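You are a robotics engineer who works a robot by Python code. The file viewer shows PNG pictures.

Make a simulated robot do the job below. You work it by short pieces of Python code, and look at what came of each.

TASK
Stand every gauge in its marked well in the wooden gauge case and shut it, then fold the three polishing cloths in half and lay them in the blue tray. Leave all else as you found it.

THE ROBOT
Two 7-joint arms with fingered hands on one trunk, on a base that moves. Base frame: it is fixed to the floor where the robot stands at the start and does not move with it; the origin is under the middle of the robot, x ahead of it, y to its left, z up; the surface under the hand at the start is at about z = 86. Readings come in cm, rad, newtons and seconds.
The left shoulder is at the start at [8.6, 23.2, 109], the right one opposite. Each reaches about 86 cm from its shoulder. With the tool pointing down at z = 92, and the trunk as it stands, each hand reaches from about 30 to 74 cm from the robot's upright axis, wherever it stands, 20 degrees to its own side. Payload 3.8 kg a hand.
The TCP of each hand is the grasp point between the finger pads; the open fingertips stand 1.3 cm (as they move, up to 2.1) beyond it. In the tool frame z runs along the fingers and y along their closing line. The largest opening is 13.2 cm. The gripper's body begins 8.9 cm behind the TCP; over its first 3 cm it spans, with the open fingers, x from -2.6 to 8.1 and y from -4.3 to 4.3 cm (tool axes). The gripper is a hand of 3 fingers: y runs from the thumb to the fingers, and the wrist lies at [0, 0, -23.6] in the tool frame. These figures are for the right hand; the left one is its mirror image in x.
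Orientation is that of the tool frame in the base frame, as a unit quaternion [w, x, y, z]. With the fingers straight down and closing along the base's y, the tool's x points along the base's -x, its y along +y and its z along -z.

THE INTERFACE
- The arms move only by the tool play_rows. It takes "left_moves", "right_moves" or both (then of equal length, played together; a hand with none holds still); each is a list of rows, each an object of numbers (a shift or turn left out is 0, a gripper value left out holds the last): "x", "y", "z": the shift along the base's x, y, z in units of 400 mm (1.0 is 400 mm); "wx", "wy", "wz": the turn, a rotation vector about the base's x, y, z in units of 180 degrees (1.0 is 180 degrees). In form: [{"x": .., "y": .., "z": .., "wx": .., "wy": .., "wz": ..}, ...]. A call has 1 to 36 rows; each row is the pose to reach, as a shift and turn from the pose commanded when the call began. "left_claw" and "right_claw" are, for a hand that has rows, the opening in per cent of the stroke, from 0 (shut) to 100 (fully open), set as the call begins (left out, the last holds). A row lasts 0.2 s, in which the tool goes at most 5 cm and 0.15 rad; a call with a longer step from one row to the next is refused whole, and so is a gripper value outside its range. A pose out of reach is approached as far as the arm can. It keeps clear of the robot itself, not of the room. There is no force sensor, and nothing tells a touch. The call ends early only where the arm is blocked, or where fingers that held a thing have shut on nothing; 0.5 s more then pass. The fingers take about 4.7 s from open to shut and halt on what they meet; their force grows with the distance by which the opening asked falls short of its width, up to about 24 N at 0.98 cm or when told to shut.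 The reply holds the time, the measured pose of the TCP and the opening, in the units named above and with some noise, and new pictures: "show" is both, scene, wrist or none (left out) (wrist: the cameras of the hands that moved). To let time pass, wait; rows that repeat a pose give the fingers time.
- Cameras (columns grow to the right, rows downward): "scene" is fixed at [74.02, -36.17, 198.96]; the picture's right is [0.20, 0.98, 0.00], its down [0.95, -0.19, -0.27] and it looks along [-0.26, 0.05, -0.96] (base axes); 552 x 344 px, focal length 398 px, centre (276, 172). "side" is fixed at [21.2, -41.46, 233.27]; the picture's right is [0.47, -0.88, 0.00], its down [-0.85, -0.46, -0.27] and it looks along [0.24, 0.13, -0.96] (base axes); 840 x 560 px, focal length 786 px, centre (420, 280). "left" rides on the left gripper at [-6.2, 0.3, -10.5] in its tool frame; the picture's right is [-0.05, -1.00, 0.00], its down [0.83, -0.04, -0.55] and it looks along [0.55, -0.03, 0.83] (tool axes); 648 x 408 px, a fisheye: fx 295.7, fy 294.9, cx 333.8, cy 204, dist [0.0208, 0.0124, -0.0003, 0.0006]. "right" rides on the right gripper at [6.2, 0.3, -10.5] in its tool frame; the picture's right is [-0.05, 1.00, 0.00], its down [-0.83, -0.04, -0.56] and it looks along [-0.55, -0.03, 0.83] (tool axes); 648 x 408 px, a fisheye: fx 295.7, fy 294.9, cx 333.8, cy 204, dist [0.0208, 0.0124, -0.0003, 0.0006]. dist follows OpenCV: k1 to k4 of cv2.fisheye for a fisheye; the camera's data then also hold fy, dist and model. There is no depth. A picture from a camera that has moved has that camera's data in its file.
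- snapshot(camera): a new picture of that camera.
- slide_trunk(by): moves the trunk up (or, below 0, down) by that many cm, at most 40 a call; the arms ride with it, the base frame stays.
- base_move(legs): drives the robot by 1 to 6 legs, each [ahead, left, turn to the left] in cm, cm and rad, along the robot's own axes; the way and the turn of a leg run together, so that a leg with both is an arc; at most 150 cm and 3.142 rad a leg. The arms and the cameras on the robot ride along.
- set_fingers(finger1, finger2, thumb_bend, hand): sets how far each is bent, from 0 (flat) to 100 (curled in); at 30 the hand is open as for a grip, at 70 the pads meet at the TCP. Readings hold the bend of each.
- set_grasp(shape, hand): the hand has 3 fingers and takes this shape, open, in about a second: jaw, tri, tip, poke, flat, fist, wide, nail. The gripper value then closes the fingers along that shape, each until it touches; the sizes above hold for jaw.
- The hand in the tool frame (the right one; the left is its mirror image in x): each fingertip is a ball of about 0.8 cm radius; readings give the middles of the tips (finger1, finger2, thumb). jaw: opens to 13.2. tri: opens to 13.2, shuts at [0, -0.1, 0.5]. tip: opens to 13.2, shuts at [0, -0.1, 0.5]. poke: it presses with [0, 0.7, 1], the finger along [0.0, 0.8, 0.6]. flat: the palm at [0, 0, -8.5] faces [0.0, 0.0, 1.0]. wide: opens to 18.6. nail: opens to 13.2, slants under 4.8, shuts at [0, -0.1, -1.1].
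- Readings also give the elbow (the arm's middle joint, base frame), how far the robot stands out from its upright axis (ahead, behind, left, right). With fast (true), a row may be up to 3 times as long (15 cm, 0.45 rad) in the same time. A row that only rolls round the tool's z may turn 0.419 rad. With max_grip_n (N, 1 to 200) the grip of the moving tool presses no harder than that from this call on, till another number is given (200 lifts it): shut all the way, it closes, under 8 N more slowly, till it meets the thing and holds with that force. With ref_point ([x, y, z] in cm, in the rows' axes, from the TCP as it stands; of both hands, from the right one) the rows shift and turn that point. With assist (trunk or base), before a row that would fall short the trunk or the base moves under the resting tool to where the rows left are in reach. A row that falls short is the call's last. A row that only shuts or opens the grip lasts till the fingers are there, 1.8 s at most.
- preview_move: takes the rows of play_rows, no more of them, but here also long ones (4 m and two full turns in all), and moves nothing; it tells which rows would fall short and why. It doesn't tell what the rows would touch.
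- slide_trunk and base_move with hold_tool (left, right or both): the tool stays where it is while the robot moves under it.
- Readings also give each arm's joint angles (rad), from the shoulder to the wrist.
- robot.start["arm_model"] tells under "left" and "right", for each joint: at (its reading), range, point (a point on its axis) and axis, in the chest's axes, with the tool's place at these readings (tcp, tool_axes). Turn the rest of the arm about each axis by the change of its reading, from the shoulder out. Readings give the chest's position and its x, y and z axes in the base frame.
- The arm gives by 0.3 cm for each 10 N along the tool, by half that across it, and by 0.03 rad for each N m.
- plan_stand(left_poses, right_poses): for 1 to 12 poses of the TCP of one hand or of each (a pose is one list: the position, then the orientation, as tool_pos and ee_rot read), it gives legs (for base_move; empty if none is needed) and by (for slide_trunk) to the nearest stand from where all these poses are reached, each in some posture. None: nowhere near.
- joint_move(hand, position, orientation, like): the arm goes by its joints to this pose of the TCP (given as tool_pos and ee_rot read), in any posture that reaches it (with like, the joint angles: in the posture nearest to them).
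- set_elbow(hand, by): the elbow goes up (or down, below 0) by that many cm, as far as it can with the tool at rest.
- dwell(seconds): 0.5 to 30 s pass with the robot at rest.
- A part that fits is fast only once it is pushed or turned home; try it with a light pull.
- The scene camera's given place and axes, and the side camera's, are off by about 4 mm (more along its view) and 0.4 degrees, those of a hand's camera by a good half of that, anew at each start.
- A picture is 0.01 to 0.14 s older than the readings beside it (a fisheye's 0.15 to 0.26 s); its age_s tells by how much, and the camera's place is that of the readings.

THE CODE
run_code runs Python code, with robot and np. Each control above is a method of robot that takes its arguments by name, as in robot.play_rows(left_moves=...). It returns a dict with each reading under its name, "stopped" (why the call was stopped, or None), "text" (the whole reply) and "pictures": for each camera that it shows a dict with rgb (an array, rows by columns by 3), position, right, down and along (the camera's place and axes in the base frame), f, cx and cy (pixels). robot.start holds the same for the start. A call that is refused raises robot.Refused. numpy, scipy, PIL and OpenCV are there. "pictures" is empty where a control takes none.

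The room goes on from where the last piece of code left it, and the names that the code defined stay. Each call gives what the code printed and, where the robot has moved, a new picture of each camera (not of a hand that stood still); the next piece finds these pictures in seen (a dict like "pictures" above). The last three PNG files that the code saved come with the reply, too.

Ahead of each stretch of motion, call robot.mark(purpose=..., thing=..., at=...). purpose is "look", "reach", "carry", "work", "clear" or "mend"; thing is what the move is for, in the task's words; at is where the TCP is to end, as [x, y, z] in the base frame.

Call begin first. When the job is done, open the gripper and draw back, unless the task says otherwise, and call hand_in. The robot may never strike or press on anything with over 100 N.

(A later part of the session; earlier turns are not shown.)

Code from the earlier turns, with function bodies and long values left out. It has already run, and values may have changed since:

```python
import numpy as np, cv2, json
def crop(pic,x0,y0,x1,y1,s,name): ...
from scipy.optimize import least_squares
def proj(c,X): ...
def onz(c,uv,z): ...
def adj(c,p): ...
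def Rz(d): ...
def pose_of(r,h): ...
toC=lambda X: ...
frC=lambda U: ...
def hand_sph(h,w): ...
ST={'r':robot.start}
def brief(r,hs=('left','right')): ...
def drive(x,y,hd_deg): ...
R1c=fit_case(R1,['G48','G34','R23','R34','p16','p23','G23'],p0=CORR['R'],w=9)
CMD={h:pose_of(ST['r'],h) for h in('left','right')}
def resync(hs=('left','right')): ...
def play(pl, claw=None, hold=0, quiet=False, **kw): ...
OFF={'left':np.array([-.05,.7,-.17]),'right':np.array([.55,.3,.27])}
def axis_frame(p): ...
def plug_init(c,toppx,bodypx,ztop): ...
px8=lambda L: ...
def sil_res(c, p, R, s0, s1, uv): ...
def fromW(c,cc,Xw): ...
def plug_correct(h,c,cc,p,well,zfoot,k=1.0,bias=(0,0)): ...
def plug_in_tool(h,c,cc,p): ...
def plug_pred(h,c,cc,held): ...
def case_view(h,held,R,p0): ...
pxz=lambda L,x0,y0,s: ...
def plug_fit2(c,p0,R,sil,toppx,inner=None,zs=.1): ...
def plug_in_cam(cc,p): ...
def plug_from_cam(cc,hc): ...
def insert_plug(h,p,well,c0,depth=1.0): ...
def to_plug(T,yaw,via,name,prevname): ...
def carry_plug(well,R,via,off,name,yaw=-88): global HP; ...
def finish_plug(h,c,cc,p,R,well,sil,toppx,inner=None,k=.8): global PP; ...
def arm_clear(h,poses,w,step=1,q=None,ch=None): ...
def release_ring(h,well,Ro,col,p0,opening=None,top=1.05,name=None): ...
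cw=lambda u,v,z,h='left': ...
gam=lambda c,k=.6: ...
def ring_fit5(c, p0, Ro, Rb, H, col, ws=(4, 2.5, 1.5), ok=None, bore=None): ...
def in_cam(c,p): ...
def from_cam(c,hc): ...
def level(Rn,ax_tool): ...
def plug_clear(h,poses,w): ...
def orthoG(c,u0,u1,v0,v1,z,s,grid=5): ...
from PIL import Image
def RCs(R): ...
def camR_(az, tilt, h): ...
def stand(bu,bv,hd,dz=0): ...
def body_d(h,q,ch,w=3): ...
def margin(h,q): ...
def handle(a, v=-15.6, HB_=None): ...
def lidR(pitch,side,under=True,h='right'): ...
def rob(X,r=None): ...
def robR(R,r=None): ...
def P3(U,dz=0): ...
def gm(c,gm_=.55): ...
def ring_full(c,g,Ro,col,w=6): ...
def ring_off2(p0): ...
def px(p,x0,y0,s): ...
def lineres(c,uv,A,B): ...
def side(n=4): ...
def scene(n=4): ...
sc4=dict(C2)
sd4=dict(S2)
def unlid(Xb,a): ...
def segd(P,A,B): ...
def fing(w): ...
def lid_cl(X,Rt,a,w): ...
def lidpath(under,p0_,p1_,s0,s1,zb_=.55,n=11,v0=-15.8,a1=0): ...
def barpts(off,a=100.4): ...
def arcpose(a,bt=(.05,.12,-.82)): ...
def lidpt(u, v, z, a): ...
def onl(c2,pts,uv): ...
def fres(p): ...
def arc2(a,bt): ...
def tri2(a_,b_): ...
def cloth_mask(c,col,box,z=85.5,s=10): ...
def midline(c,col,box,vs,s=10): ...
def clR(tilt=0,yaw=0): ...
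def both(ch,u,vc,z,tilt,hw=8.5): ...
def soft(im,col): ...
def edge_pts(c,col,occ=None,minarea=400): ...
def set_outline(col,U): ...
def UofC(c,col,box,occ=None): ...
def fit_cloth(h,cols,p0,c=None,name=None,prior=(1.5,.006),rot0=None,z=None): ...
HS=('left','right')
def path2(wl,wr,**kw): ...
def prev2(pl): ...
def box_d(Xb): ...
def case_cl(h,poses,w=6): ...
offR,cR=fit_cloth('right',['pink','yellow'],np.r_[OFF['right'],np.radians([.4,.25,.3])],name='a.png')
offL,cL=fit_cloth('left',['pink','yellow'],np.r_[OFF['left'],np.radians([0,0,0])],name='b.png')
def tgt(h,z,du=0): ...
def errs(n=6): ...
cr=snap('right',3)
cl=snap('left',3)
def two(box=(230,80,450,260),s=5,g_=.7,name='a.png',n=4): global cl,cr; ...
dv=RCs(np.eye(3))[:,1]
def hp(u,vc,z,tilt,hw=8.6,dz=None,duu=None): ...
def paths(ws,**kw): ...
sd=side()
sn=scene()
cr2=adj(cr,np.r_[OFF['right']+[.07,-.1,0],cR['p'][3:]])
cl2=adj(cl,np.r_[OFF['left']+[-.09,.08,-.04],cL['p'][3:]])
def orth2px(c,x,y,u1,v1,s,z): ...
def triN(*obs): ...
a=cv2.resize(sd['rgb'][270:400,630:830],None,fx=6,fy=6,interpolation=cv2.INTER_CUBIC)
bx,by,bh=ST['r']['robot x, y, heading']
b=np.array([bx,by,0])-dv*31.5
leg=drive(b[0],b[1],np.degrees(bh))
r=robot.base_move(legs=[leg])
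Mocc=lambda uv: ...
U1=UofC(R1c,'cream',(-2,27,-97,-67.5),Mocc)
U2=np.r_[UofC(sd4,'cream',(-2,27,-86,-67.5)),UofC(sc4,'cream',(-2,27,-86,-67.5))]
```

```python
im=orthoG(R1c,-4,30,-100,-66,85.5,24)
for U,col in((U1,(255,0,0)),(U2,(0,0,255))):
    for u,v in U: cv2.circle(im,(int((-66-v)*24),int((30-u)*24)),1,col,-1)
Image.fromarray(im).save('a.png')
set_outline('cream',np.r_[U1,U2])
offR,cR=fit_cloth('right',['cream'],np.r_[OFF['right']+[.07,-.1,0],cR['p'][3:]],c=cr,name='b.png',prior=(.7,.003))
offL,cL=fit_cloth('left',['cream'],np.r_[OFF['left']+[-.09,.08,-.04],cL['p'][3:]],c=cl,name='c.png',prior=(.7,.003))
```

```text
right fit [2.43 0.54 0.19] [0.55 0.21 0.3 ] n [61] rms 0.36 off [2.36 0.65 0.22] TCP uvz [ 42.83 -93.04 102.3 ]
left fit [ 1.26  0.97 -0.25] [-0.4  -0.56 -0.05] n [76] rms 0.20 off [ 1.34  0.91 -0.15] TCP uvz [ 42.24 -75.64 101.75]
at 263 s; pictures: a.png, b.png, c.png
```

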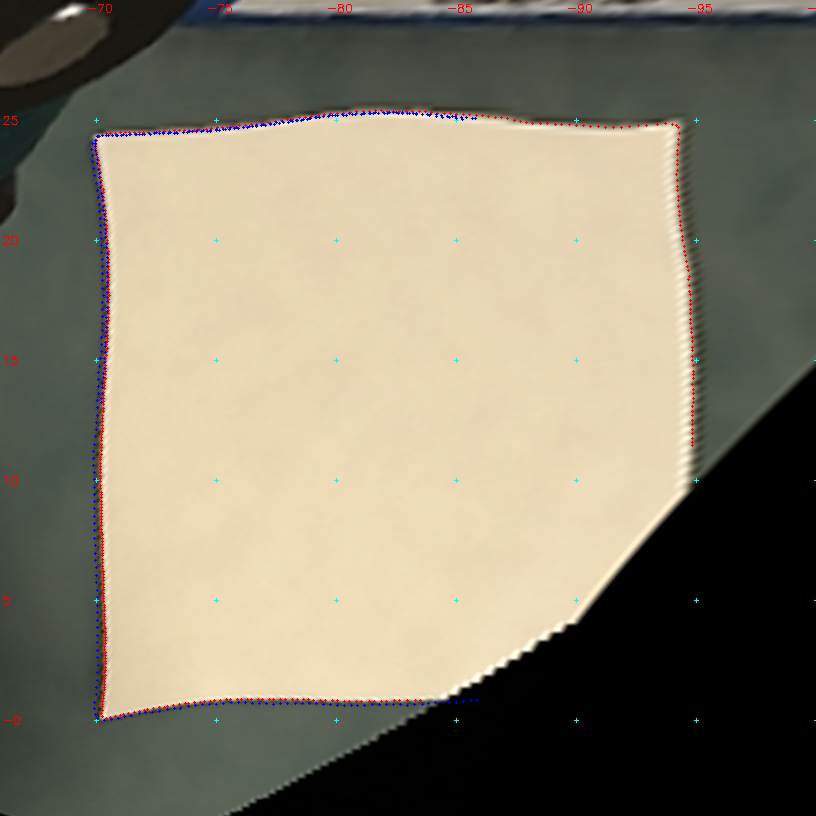

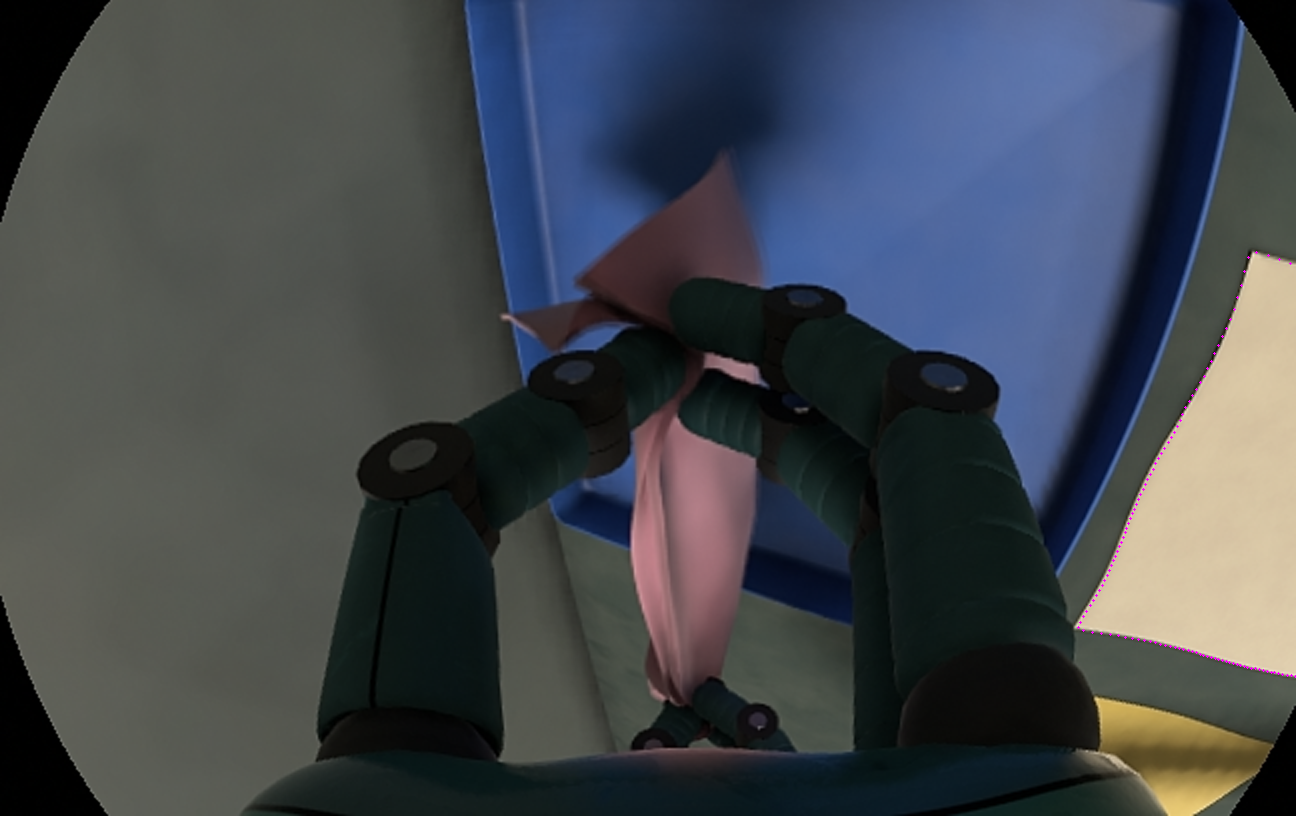

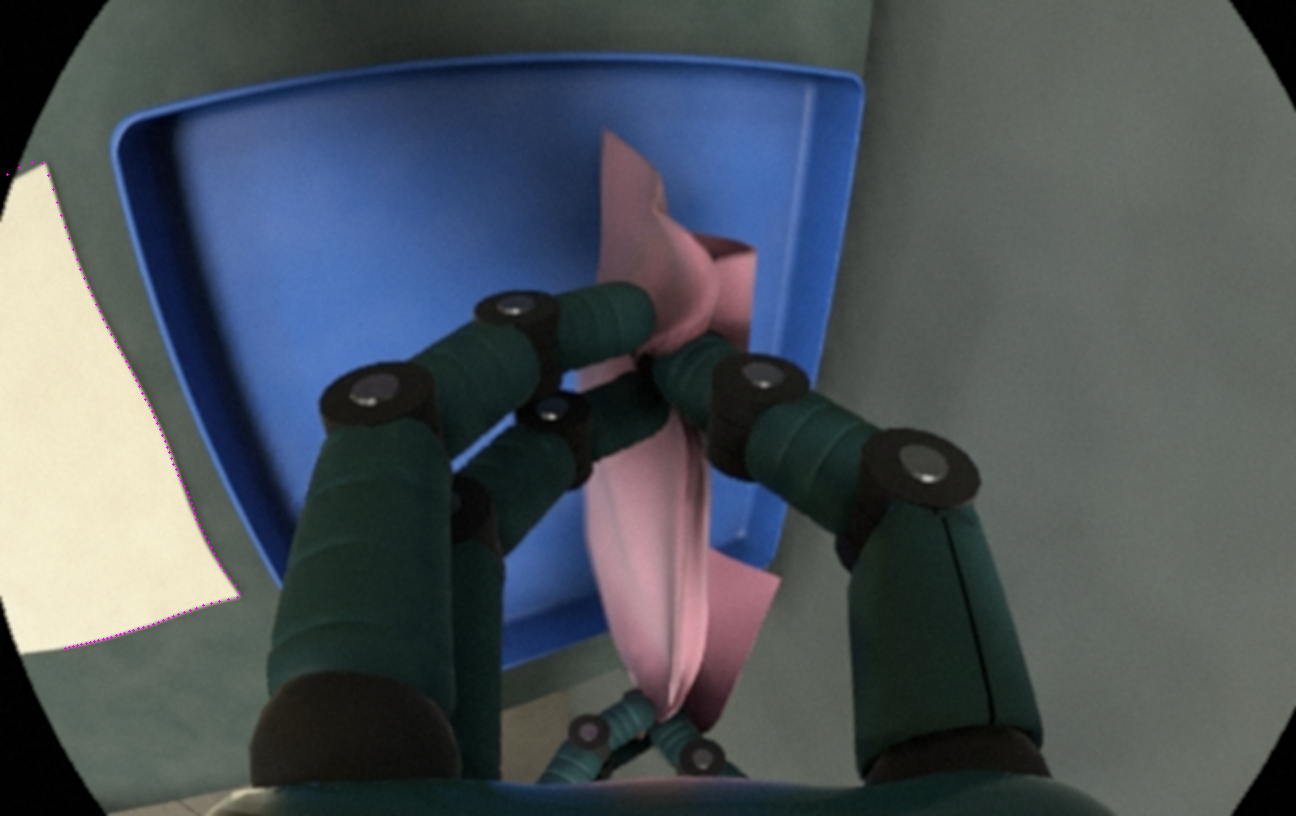

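```python
print('far-left rim',triN((cR,(277.5,260.5)),(cL,(431,38)),(sd4,(836,337))))
print('near-left rim',[ (z,toC(onz(cL,(57,62),z)).round(1)) for z in (88.4,88.8,89.2)],[ (z,toC(onz(sd4,(758,481),z)).round(1)) for z in (88.4,88.8,89.2)])
for z in (85.6,85.9): print(z,'far floor',toC(onz(cR,(260,2),z)),toC(onz(cR,(293,243),z)),toC(onz(cL,(404,45),z)),toC(onz(cL,(371,266),z)))
print('right rim',toC(onz(cL,(252,334),88.8)),toC(onz(cL,(305,316),88.8)),'near rim',toC(onz(cR,(621,10),88.8)),toC(onz(cR,(531,283),88.8)),toC(onz(cL,(100,208),88.8)))
Image.fromarray(np.hstack([orthoG(cL,24,66,-108,-64,88.8,14),orthoG(cR,24,66,-108,-64,88.8,14)])).save('a.png')
```

```text
far-left rim (array([ 59.6, -69.4,  89.3]), array([ 3.2,  0.2,  0.7,  0.7,  1.1, -2.2]))
near-left rim [(88.4, array([ 28.7, -69.5,  88.4])), (88.8, array([ 28.9, -69.5,  88.8])), (89.2, array([ 29. , -69.5,  89.2]))] [(88.4, array([ 27.9, -69.4,  88.4])), (88.8, array([ 27.8, -69.2,  88.8])), (89.2, array([ 27.7, -69.1,  89.2]))]
85.6 far floor [  59.76 -102.51   85.6 ] [ 59.85 -69.78  85.6 ] [ 59.38 -70.55  85.6 ] [  59.56 -103.23   85.6 ]
85.9 far floor [  59.51 -102.47   85.9 ] [ 59.59 -70.13  85.9 ] [ 59.11 -70.53  85.9 ] [  59.29 -102.82   85.9 ]
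right rim [  38.66 -104.26   88.8 ] [  46.48 -104.53   88.8 ] near rim [  28.68 -102.49   88.8 ] [ 28.71 -77.93  88.8 ] [ 28.76 -80.86  88.8 ]
at 263 s; pictures: a.png
```

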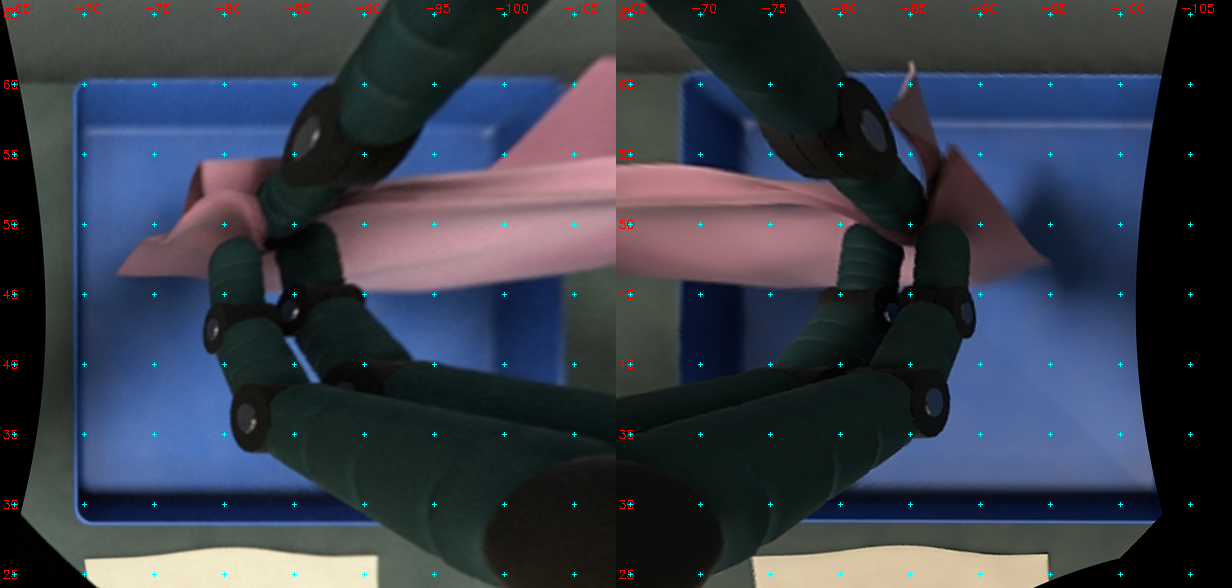

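```python
OFF['left']=np.array([1.4,.9,-.1]); OFF['right']=np.array([2.05,.8,.05])
for h in HS: print(toC(CMD[h][0]+OFF[h]))
def hp(u,vc,z,tilt,hw=8.65,roll=(0,0),dz=(0,0),duu=(0,0)):
    return {h:(cw(u+duu[i],vc+sg*hw,z+dz[i],h),clR(tilt)@Rz(-sg*roll[i])) for i,(h,sg) in enumerate((('left',1),('right',-1)))}
ws=[hp(51.5,-86.6,100,30,roll=(25,32))]
pl=paths(ws,v=2.,acc=.5); print(len(pl['left']),prev2(pl))
play(pl,hold=3)
two((0,0,648,408),2,g_=.8,n=2)
```

```text
[ 42.31 -75.64 101.8 ]
[ 42.5  -92.92 102.13]
12 every row is in reach
left 
t=269.0 stop=None base=[-1.44, -107.04, -0.07] chest=[2.39, -107.19, 107.43]
 left pos [74.65, -104.72, 100.09] w 0.05 q [2.17, 0.62, -1.25, 0.86, -1.83, 1.36, 1.15] elb [40.4, -84.79, 114.7]
 right pos [72.61, -121.7, 99.93] w 0.54 q [2.22, 0.71, -1.42, 0.96, -1.71, 1.31, 1.35] elb [36.19, -137.0, 116.41]
  err [-0.02  0.01 -0.01] [-0.17  0.13  0.01] tips [[-1.19, 1.17, 0.29], [1.17, 0.8, 0.58], [0.02, -0.41, 0.27]]
  err [ 0.05  0.17 -0.02] [-0.02  0.25  0.06] tips [[1.14, 0.72, 0.25], [-1.23, 0.92, 0.4], [-0.07, -0.62, 0.18]]
at 270 s; pictures: scene, right, left, side, a.png
```

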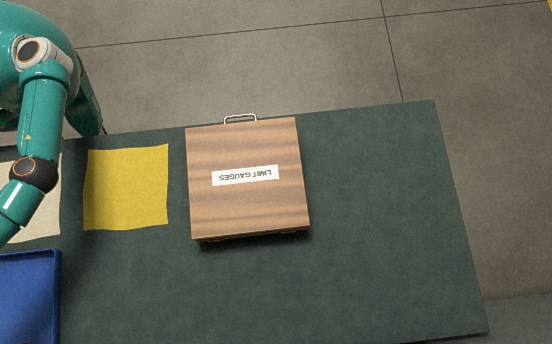

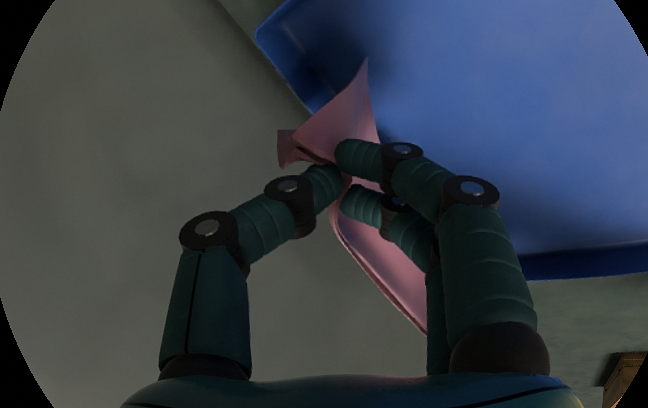

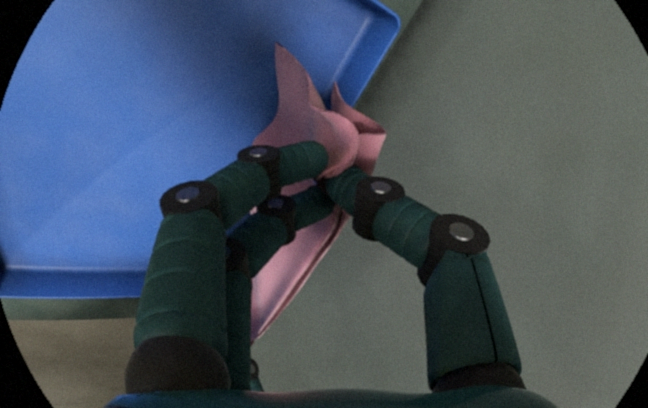

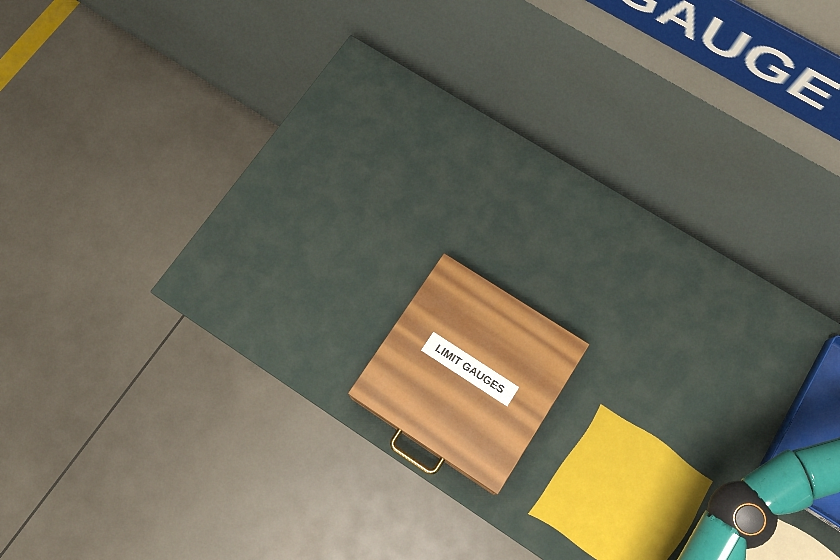

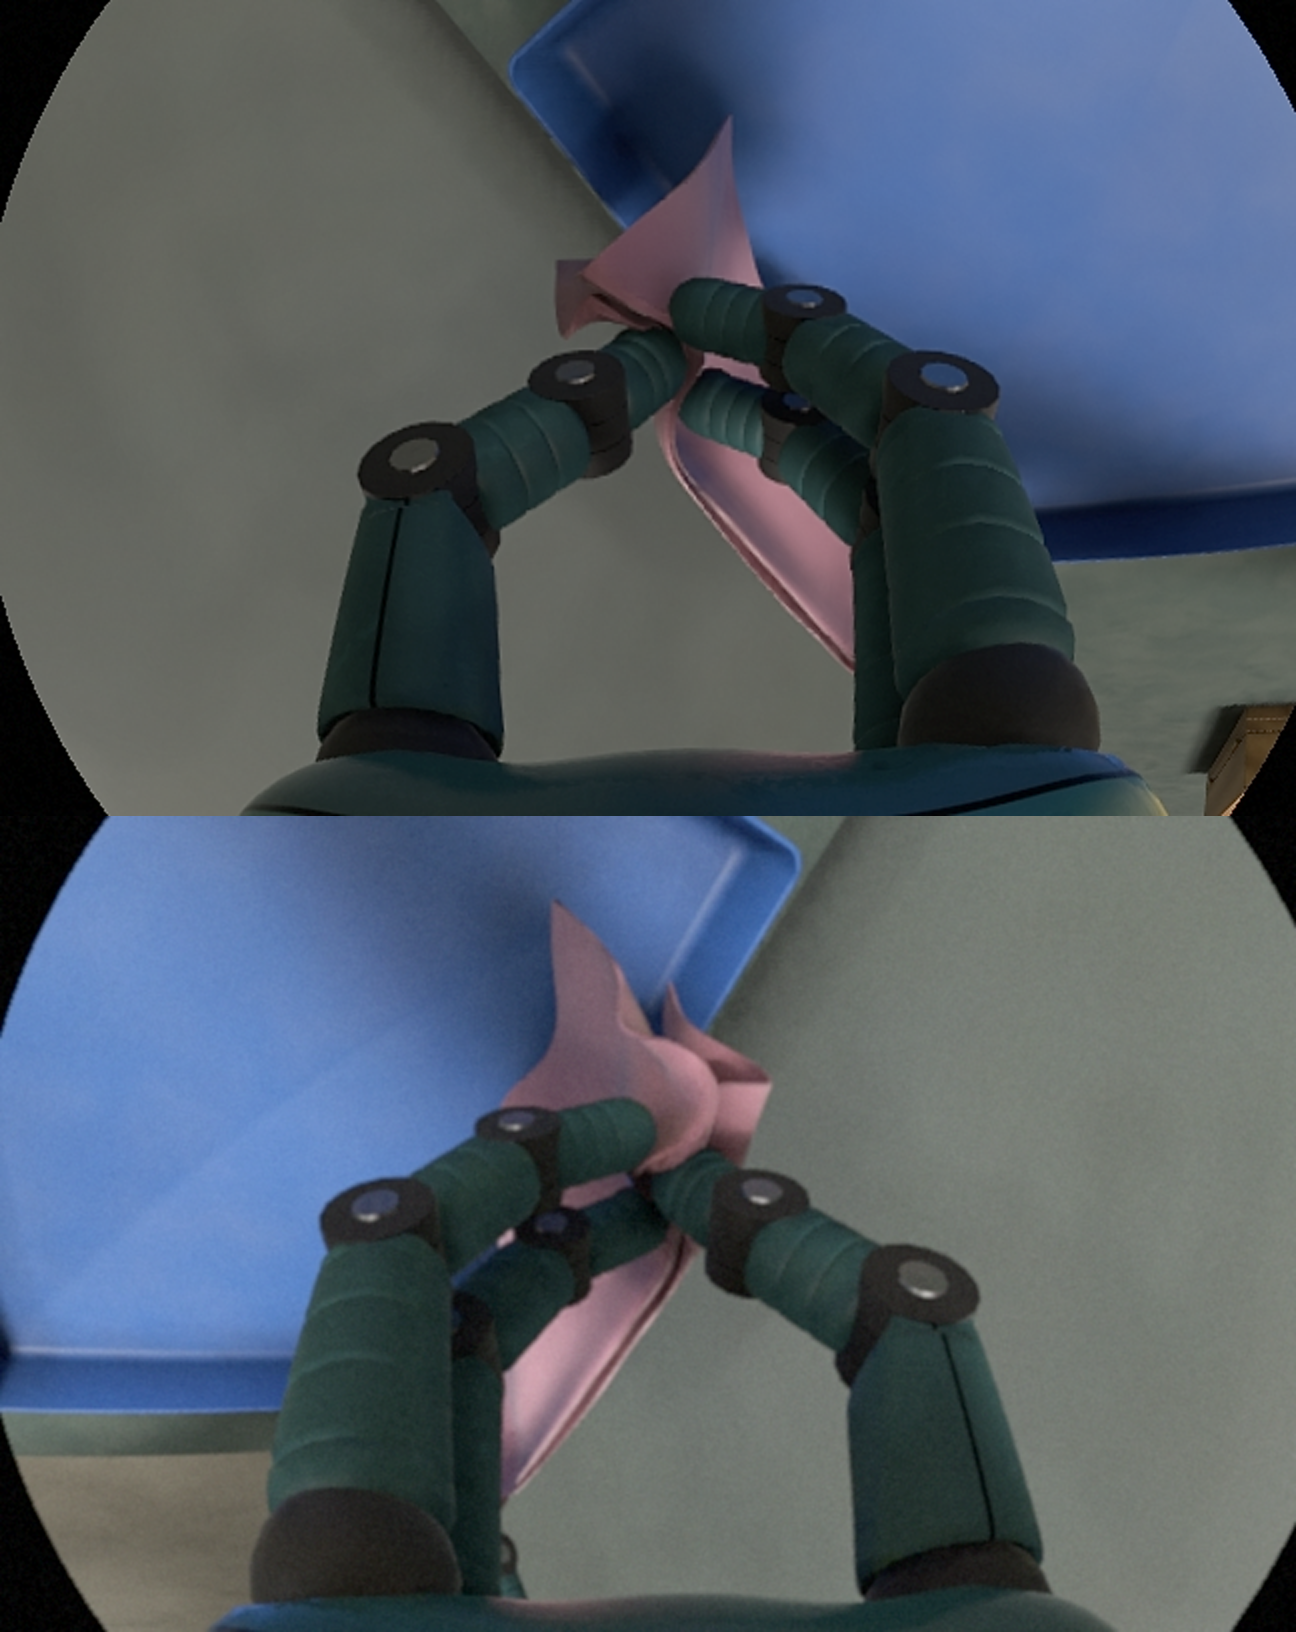

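```python
def camW(h,c): return adj(c,np.r_[OFF[h]+({'left':[-.09,.08,-.04],'right':[.07,-.1,0]}[h]),(cL if h=='left' else cR)['p'][3:]])
def atdist(h,c,uv,D):
    cc=camW(h,c); X=pose_of(ST['r'],h)[0]+OFF[h]; d=onz(cc,uv,60)-cc['position']; d/=np.linalg.norm(d); o=cc['position']-X; b=o@d; t=-b+np.sqrt(max(b*b-o@o+D*D,0)); return np.round(toC(cc['position']+t*d),1)
for D in (10.3,11.3,12.3): print(D,'R near',atdist('right',cr,(366,57),D),'R far',atdist('right',cr,(278,130),D),'L near',atdist('left',cl,(277,42),D),'L far',atdist('left',cl,(335,82),D))
two((220,20,440,200),4,g_=.65)
```

```text
10.3 R near [ 52.4 -97.3  90. ] R far [ 59.5 -96.5  93.6] L near [ 50.8 -74.7  90.2] L far [ 55.7 -75.7  90.9]
11.3 R near [ 52.9 -97.2  89. ] R far [ 60.2 -96.4  92.9] L near [ 51.3 -74.9  89.1] L far [ 56.3 -75.8  90. ]
12.3 R near [ 53.4 -97.   88. ] R far [ 61.  -96.2  92.2] L near [ 51.7 -75.   88. ] L far [ 56.9 -76.   89.1]
at 270 s; pictures: a.png
```

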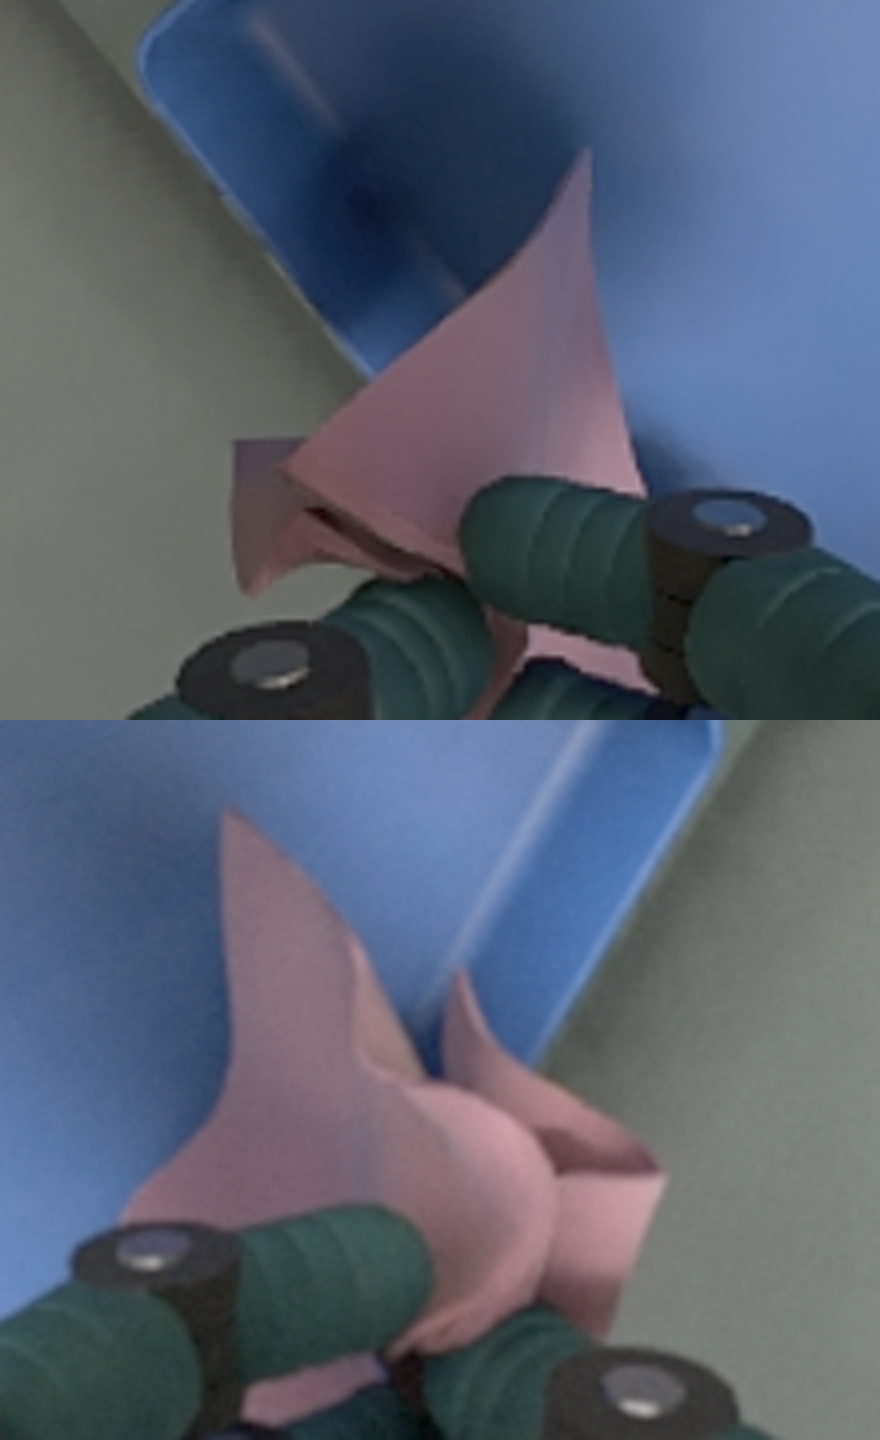

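```python
def tray_cl(h,X,R,w):
    S=np.r_[fing(w)*[-1 if h=='left' else 1,1,1,1],hand_sph(h,w)[[6,7,8,9,16,17,18,19,26,27,28,29]],hand_sph(h,w)[30:]]; U=toC(S[:,:3]@R.T+X+OFF[h])
    def wall(a,lo,hi): return np.hypot(np.maximum(np.maximum(lo-U[:,a],U[:,a]-hi),0),np.maximum(U[:,2]-89.,0))-S[:,3]
    return round(float((U[:,2]-S[:,3]).min()-85.75),2),round(float(min(wall(0,28.7,29.6).min(),wall(1,-70.2,-69.3).min(),wall(1,-104.4,-103.3).min())),1)
for tilt in (35,45,55):
  for roll in (0,15,30):
    P=hp(38,-86.6,88.3,tilt,roll=(roll,roll)); print(tilt,roll,[tray_cl('right',*P['right'],w) for w in (0,2,3.5)])
```

```text
35 0 [(0.54, 1.7), (-0.03, 1.5), (-0.46, 1.3)]
35 15 [(0.38, 1.6), (-0.17, 1.3), (-0.59, 1.1)]
35 30 [(0.26, 1.6), (-0.23, 1.4), (-0.61, 1.3)]
45 0 [(0.53, 0.8), (-0.17, 0.7), (-0.7, 0.5)]
45 15 [(0.33, 0.6), (-0.35, 0.5), (-0.86, 0.3)]
45 30 [(0.18, 0.7), (-0.43, 0.5), (-0.89, 0.4)]
55 0 [(0.25, -0.0), (-0.26, -0.1), (-0.88, -0.2)]
55 15 [(0.06, -0.2), (-0.47, -0.3), (-1.06, -0.3)]
55 30 [(0.03, -0.2), (-0.56, -0.3), (-1.09, -0.3)]
at 270 s; pictures: none, as the robot has not moved
```

```python
ws=[hp(53.5,-86.6,98.2,36,8.45,roll=(18,30)),hp(52.6,-86.6,96.9,38,8.45,roll=(16,29)),hp(50.3,-86.6,95.8,40,8.45,roll=(15,28)),hp(47.3,-86.6,93.9,42,8.45,roll=(15,27))]
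pl=paths(ws,v=1.2,acc=.4,rnd=1.); print(len(pl['left']),prev2(pl))
play(pl,hold=1)
two((0,0,648,408),2,g_=.7,n=2)
```

```text
13 every row is in reach
left 
t=273.3 stop=None base=[-1.44, -107.04, -0.07] chest=[2.38, -107.19, 107.45]
 left pos [70.49, -104.5, 93.95] w 0.05 q [2.02, 0.83, -1.35, 1.47, -2.13, 1.23, 1.45] elb [40.09, -77.1, 111.58]
 right pos [68.45, -121.22, 93.91] w 0.54 q [2.14, 0.9, -1.54, 1.54, -2.05, 1.15, 1.77] elb [34.5, -143.41, 114.92]
  err [ 0.02  0.07 -0.05] [-0.01  0.28 -0.2 ] tips [[-1.19, 1.17, 0.29], [1.22, 0.84, 0.58], [0.02, -0.41, 0.27]]
  err [0.06 0.09 0.06] [0.12 0.   0.06] tips [[1.14, 0.72, 0.25], [-1.23, 0.92, 0.4], [-0.07, -0.62, 0.18]]
at 273 s; pictures: scene, right, left, side, a.png
```

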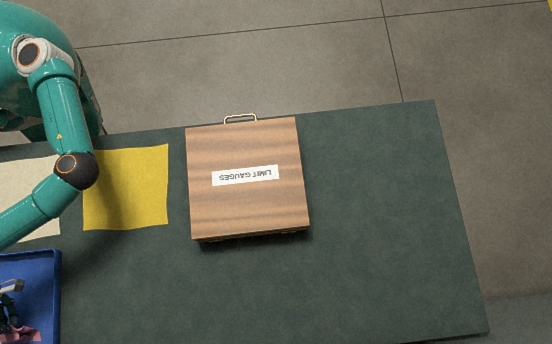

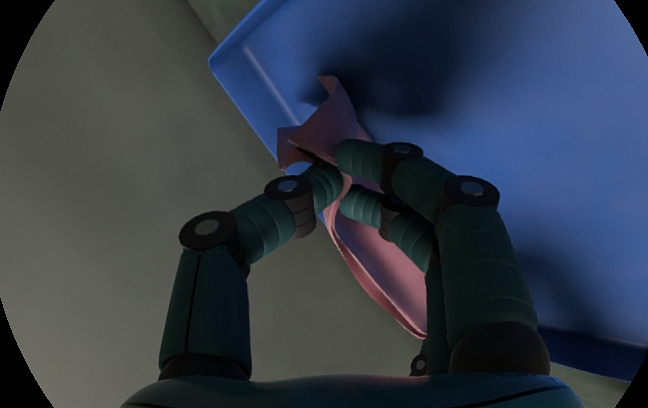

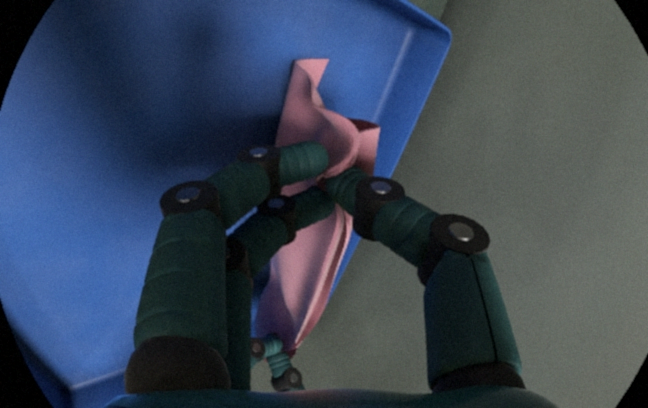

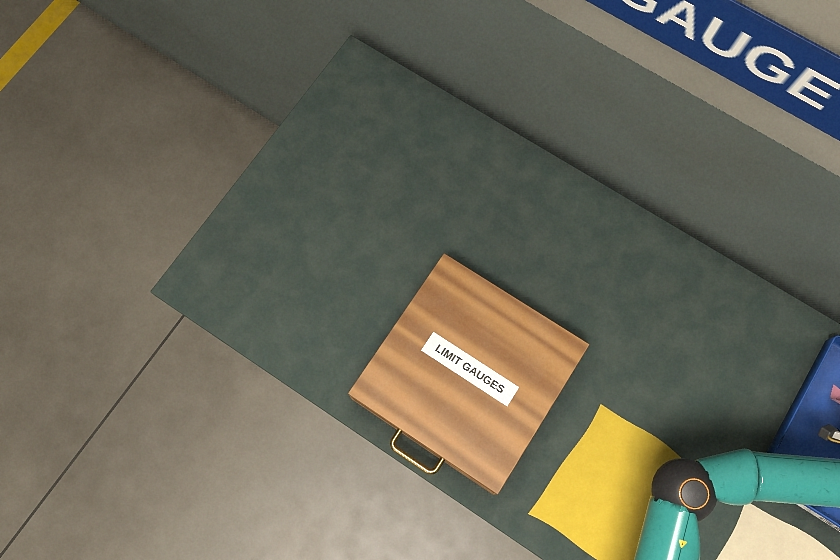

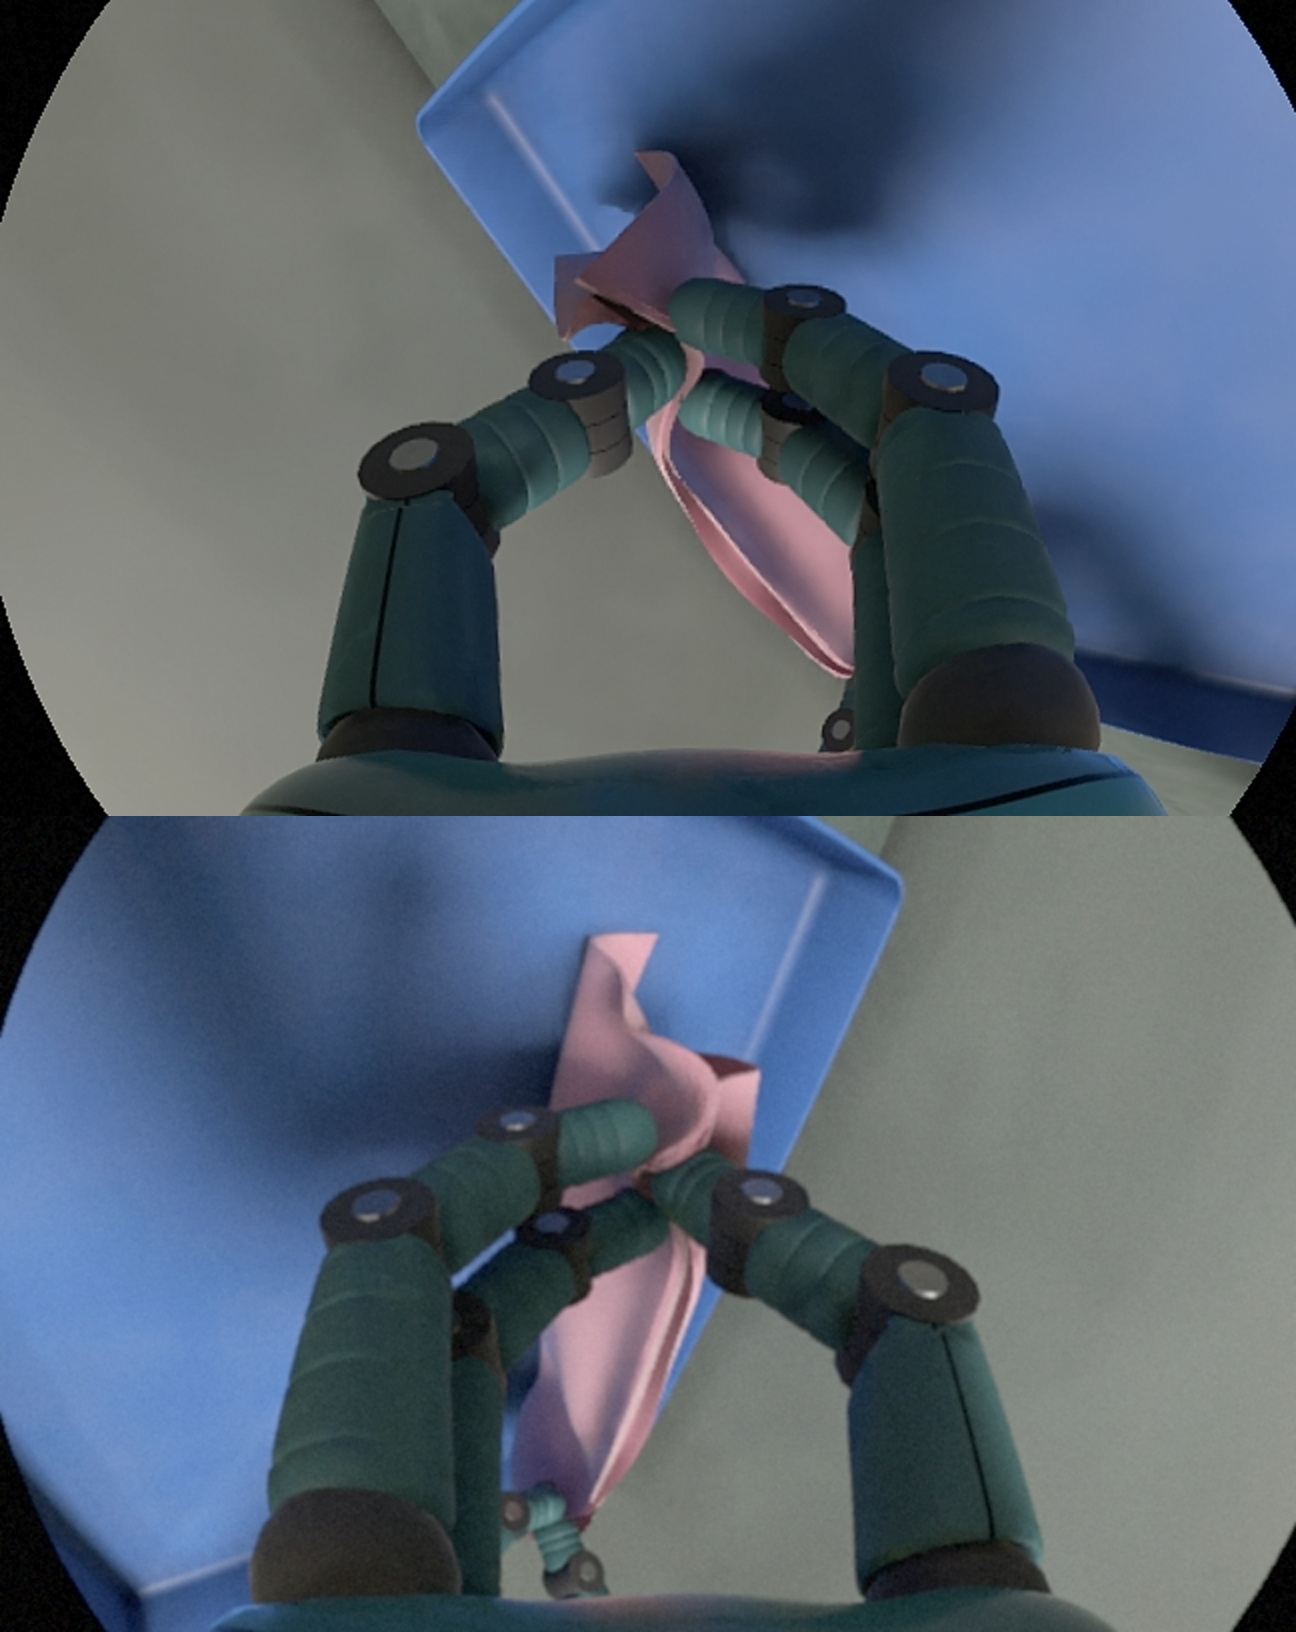

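```python
ws=[hp(44.3,-86.6,91.5,42,8.45,roll=(15,27)),hp(42.2,-86.6,89.4,42,8.45,roll=(15,26)),hp(41.2,-86.6,88.45,42,8.45,roll=(15,25))]
pl=paths(ws,v=1.2,acc=.4,rnd=1.); print(len(pl['left']),prev2(pl))
play(pl,hold=1)
two((0,0,648,408),2,g_=.7,n=2)
sn=scene(); crop(sn,0,240,100,344,8,'b.png')
```

```text
9 every row is in reach
left 
t=275.6 stop=None base=[-1.44, -107.04, -0.07] chest=[2.37, -107.19, 107.47]
 left pos [64.44, -104.05, 88.58] w 0.05 q [1.94, 0.9, -1.4, 1.76, -2.26, 1.28, 1.69] elb [39.5, -74.38, 109.61]
 right pos [62.35, -120.71, 88.34] w 0.54 q [2.06, 0.95, -1.57, 1.82, -2.22, 1.21, 1.98] elb [33.89, -145.51, 112.88]
  err [0.05 0.01 0.03] [-0.03  0.11 -0.11] tips [[-1.19, 1.17, 0.29], [1.22, 0.84, 0.58], [0.02, -0.41, 0.27]]
  err [ 0.04  0.09 -0.06] [-0.03  0.09 -0.02] tips [[1.14, 0.72, 0.25], [-1.23, 0.92, 0.4], [-0.07, -0.62, 0.18]]
at 276 s; pictures: scene, right, left, side, a.png, b.png
```

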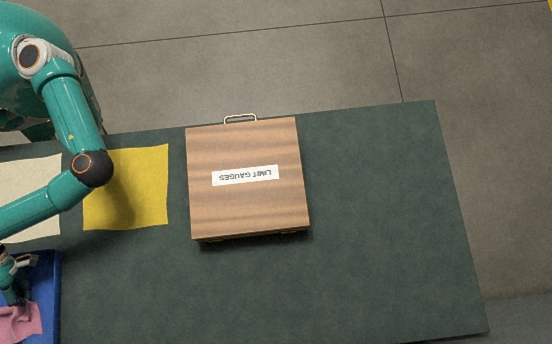

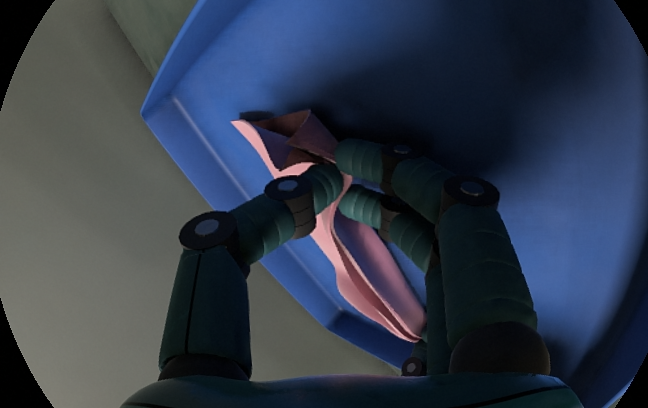

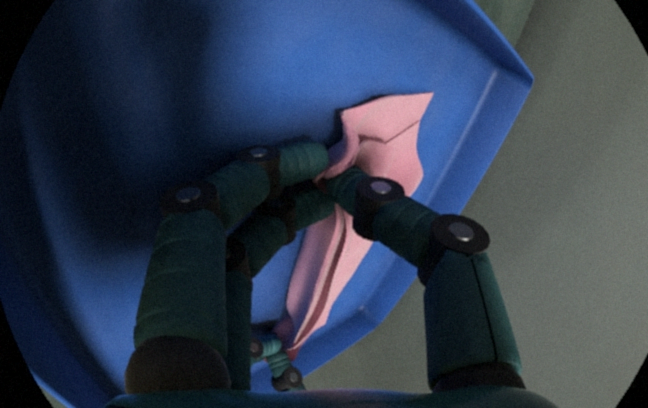

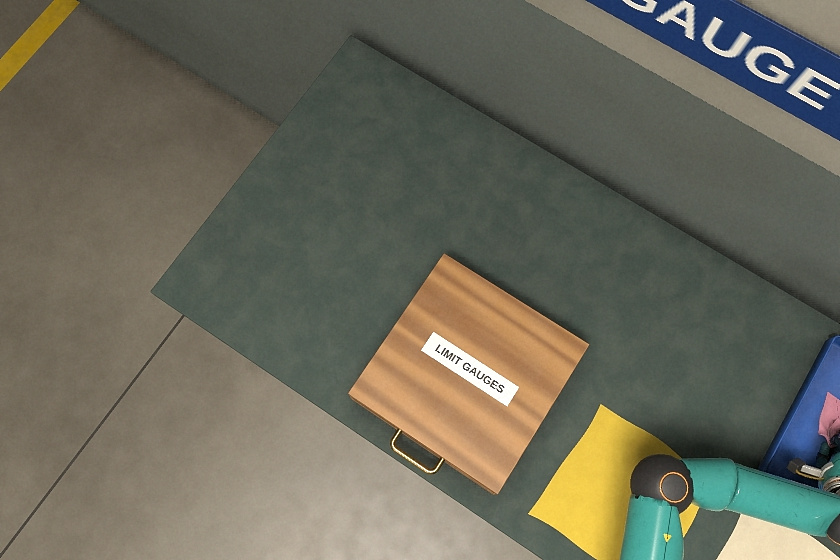

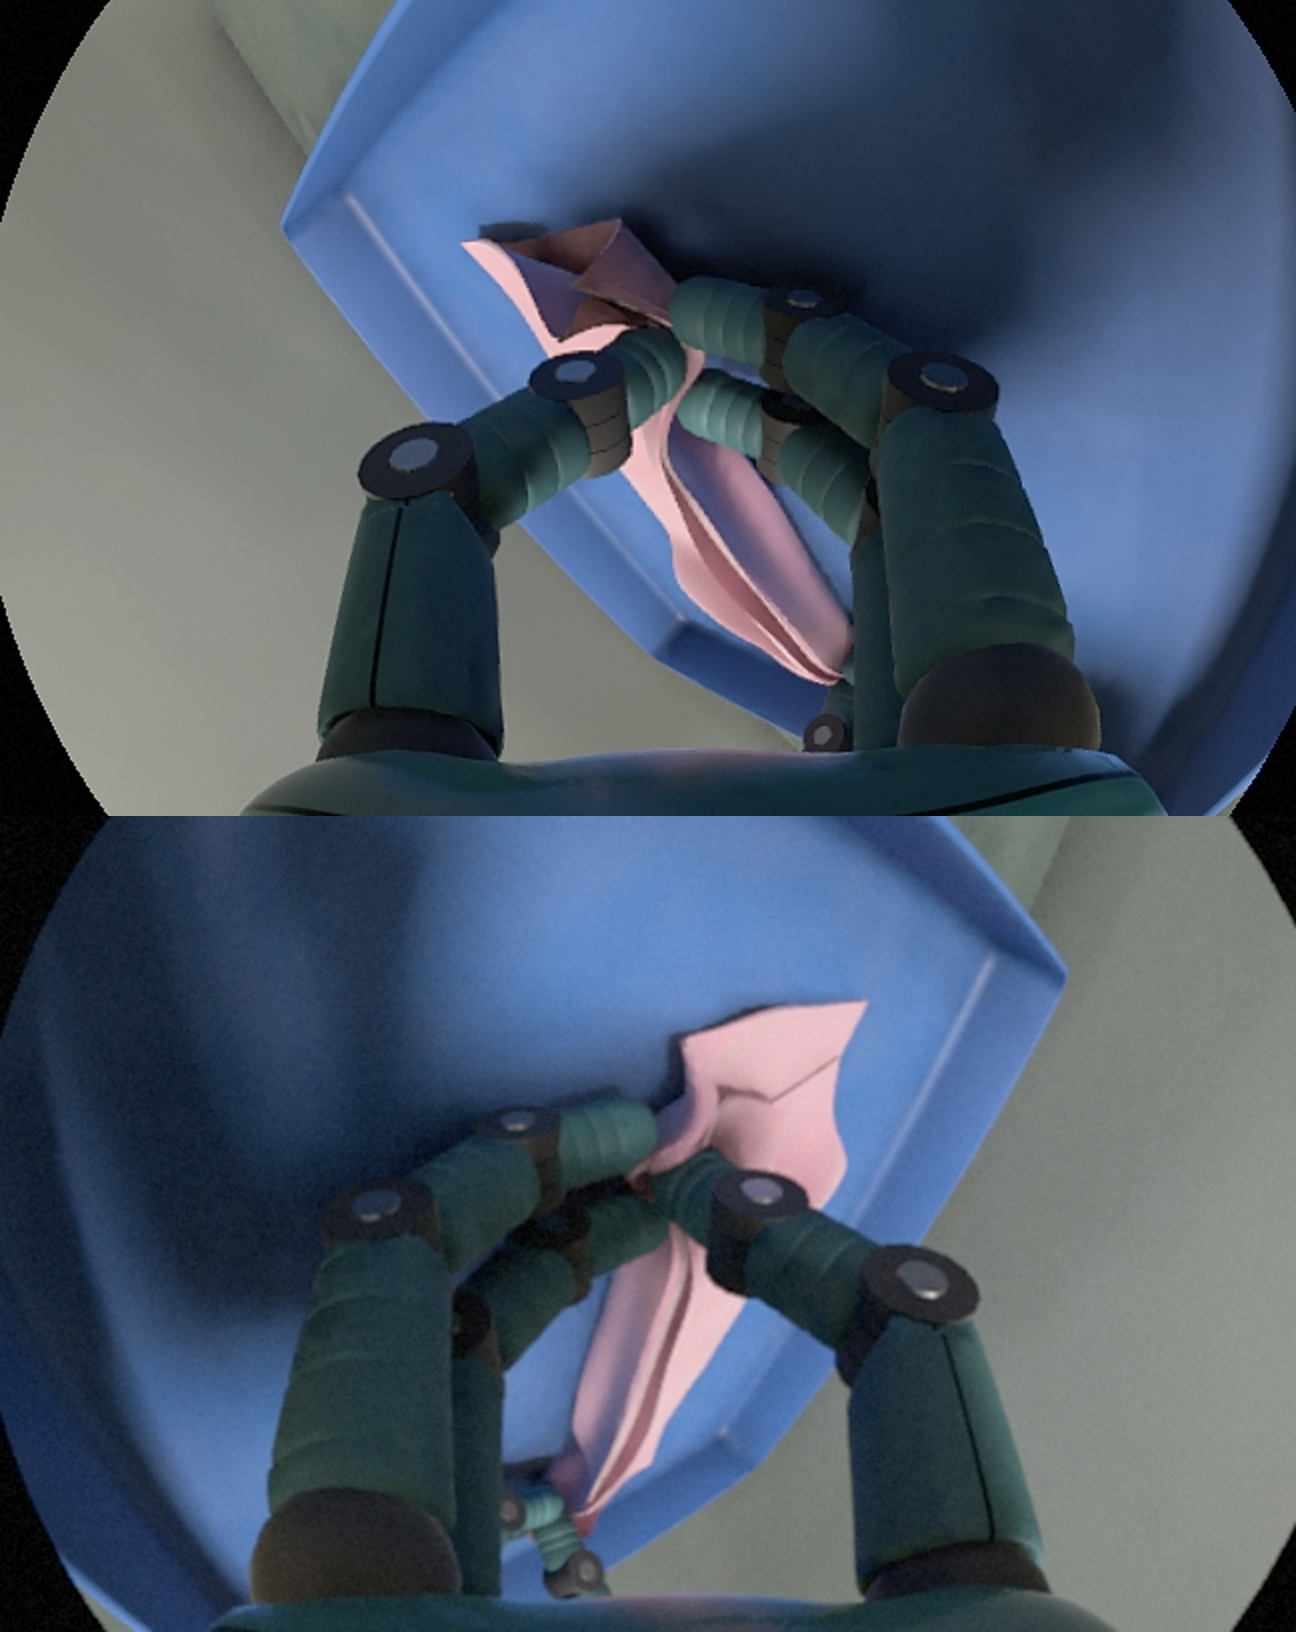

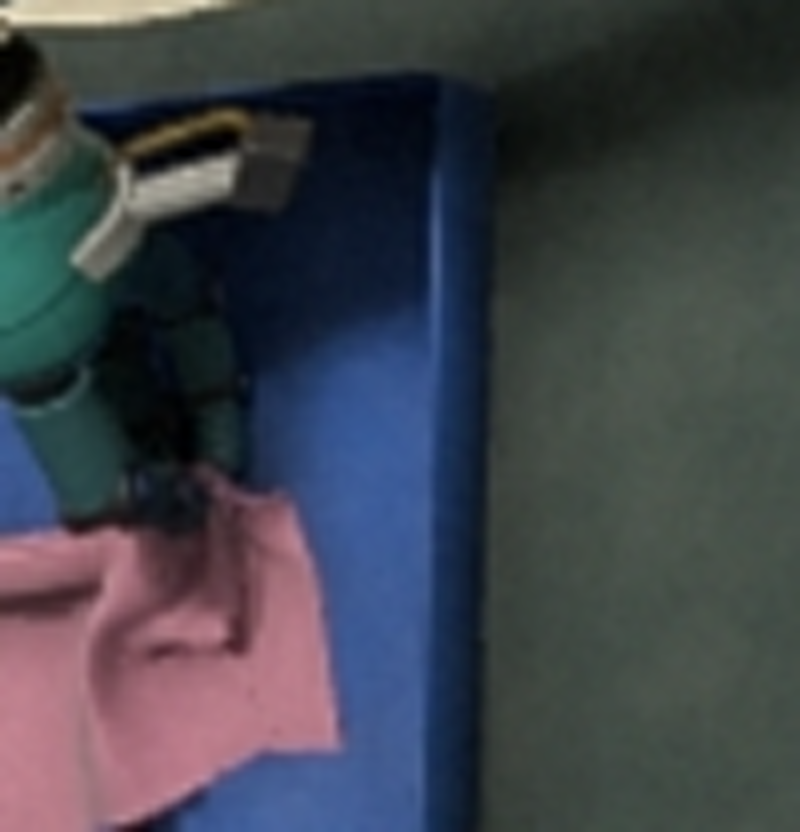

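```python
robot.mark(purpose='clear',thing='pink polishing cloth',at=[float(a) for a in cw(36,-95,97,'right')])
ws=[hp(41.1,-86.6,89.1,42,8.45,roll=(15,25))]
play(paths(ws,n=4),claw=2.4,hold=1,max_grip_n=200,quiet=True)
two((0,0,648,408),2,g_=.7,n=2,name='b.png')
ws=[hp(39,-86.6,91.3,40,8.45,roll=(12,20)),hp(36,-86,98,20,8.5,roll=(0,0))]
play(paths(ws,v=2.5,acc=.6),hold=1)
two((0,0,648,408),2,g_=.8,n=3)
```

```text
t=279.2 stop=None base=[-1.44, -107.04, -0.07] chest=[2.36, -107.18, 107.56]
 left pos [59.23, -102.97, 98.14] w 2.38 q [2.15, 0.92, -1.28, 1.59, -1.65, 1.54, 1.13] elb [38.79, -75.29, 116.3]
 right pos [57.18, -119.68, 97.95] w 2.58 q [2.28, 0.96, -1.48, 1.63, -1.56, 1.43, 1.19] elb [32.78, -144.09, 119.49]
  err [-0.03  0.    0.04] [-0.18  0.2  -0.14] tips [[-1.2, 1.99, 0.47], [1.15, 1.93, 0.51], [0.0, -2.13, 0.37]]
  err [0.   0.13 0.  ] [0.11 0.19 0.08] tips [[1.15, 2.02, 0.54], [-1.19, 1.98, 0.5], [0.04, -2.14, 0.38]]
at 279 s; pictures: scene, right, left, side, b.png, a.png
```

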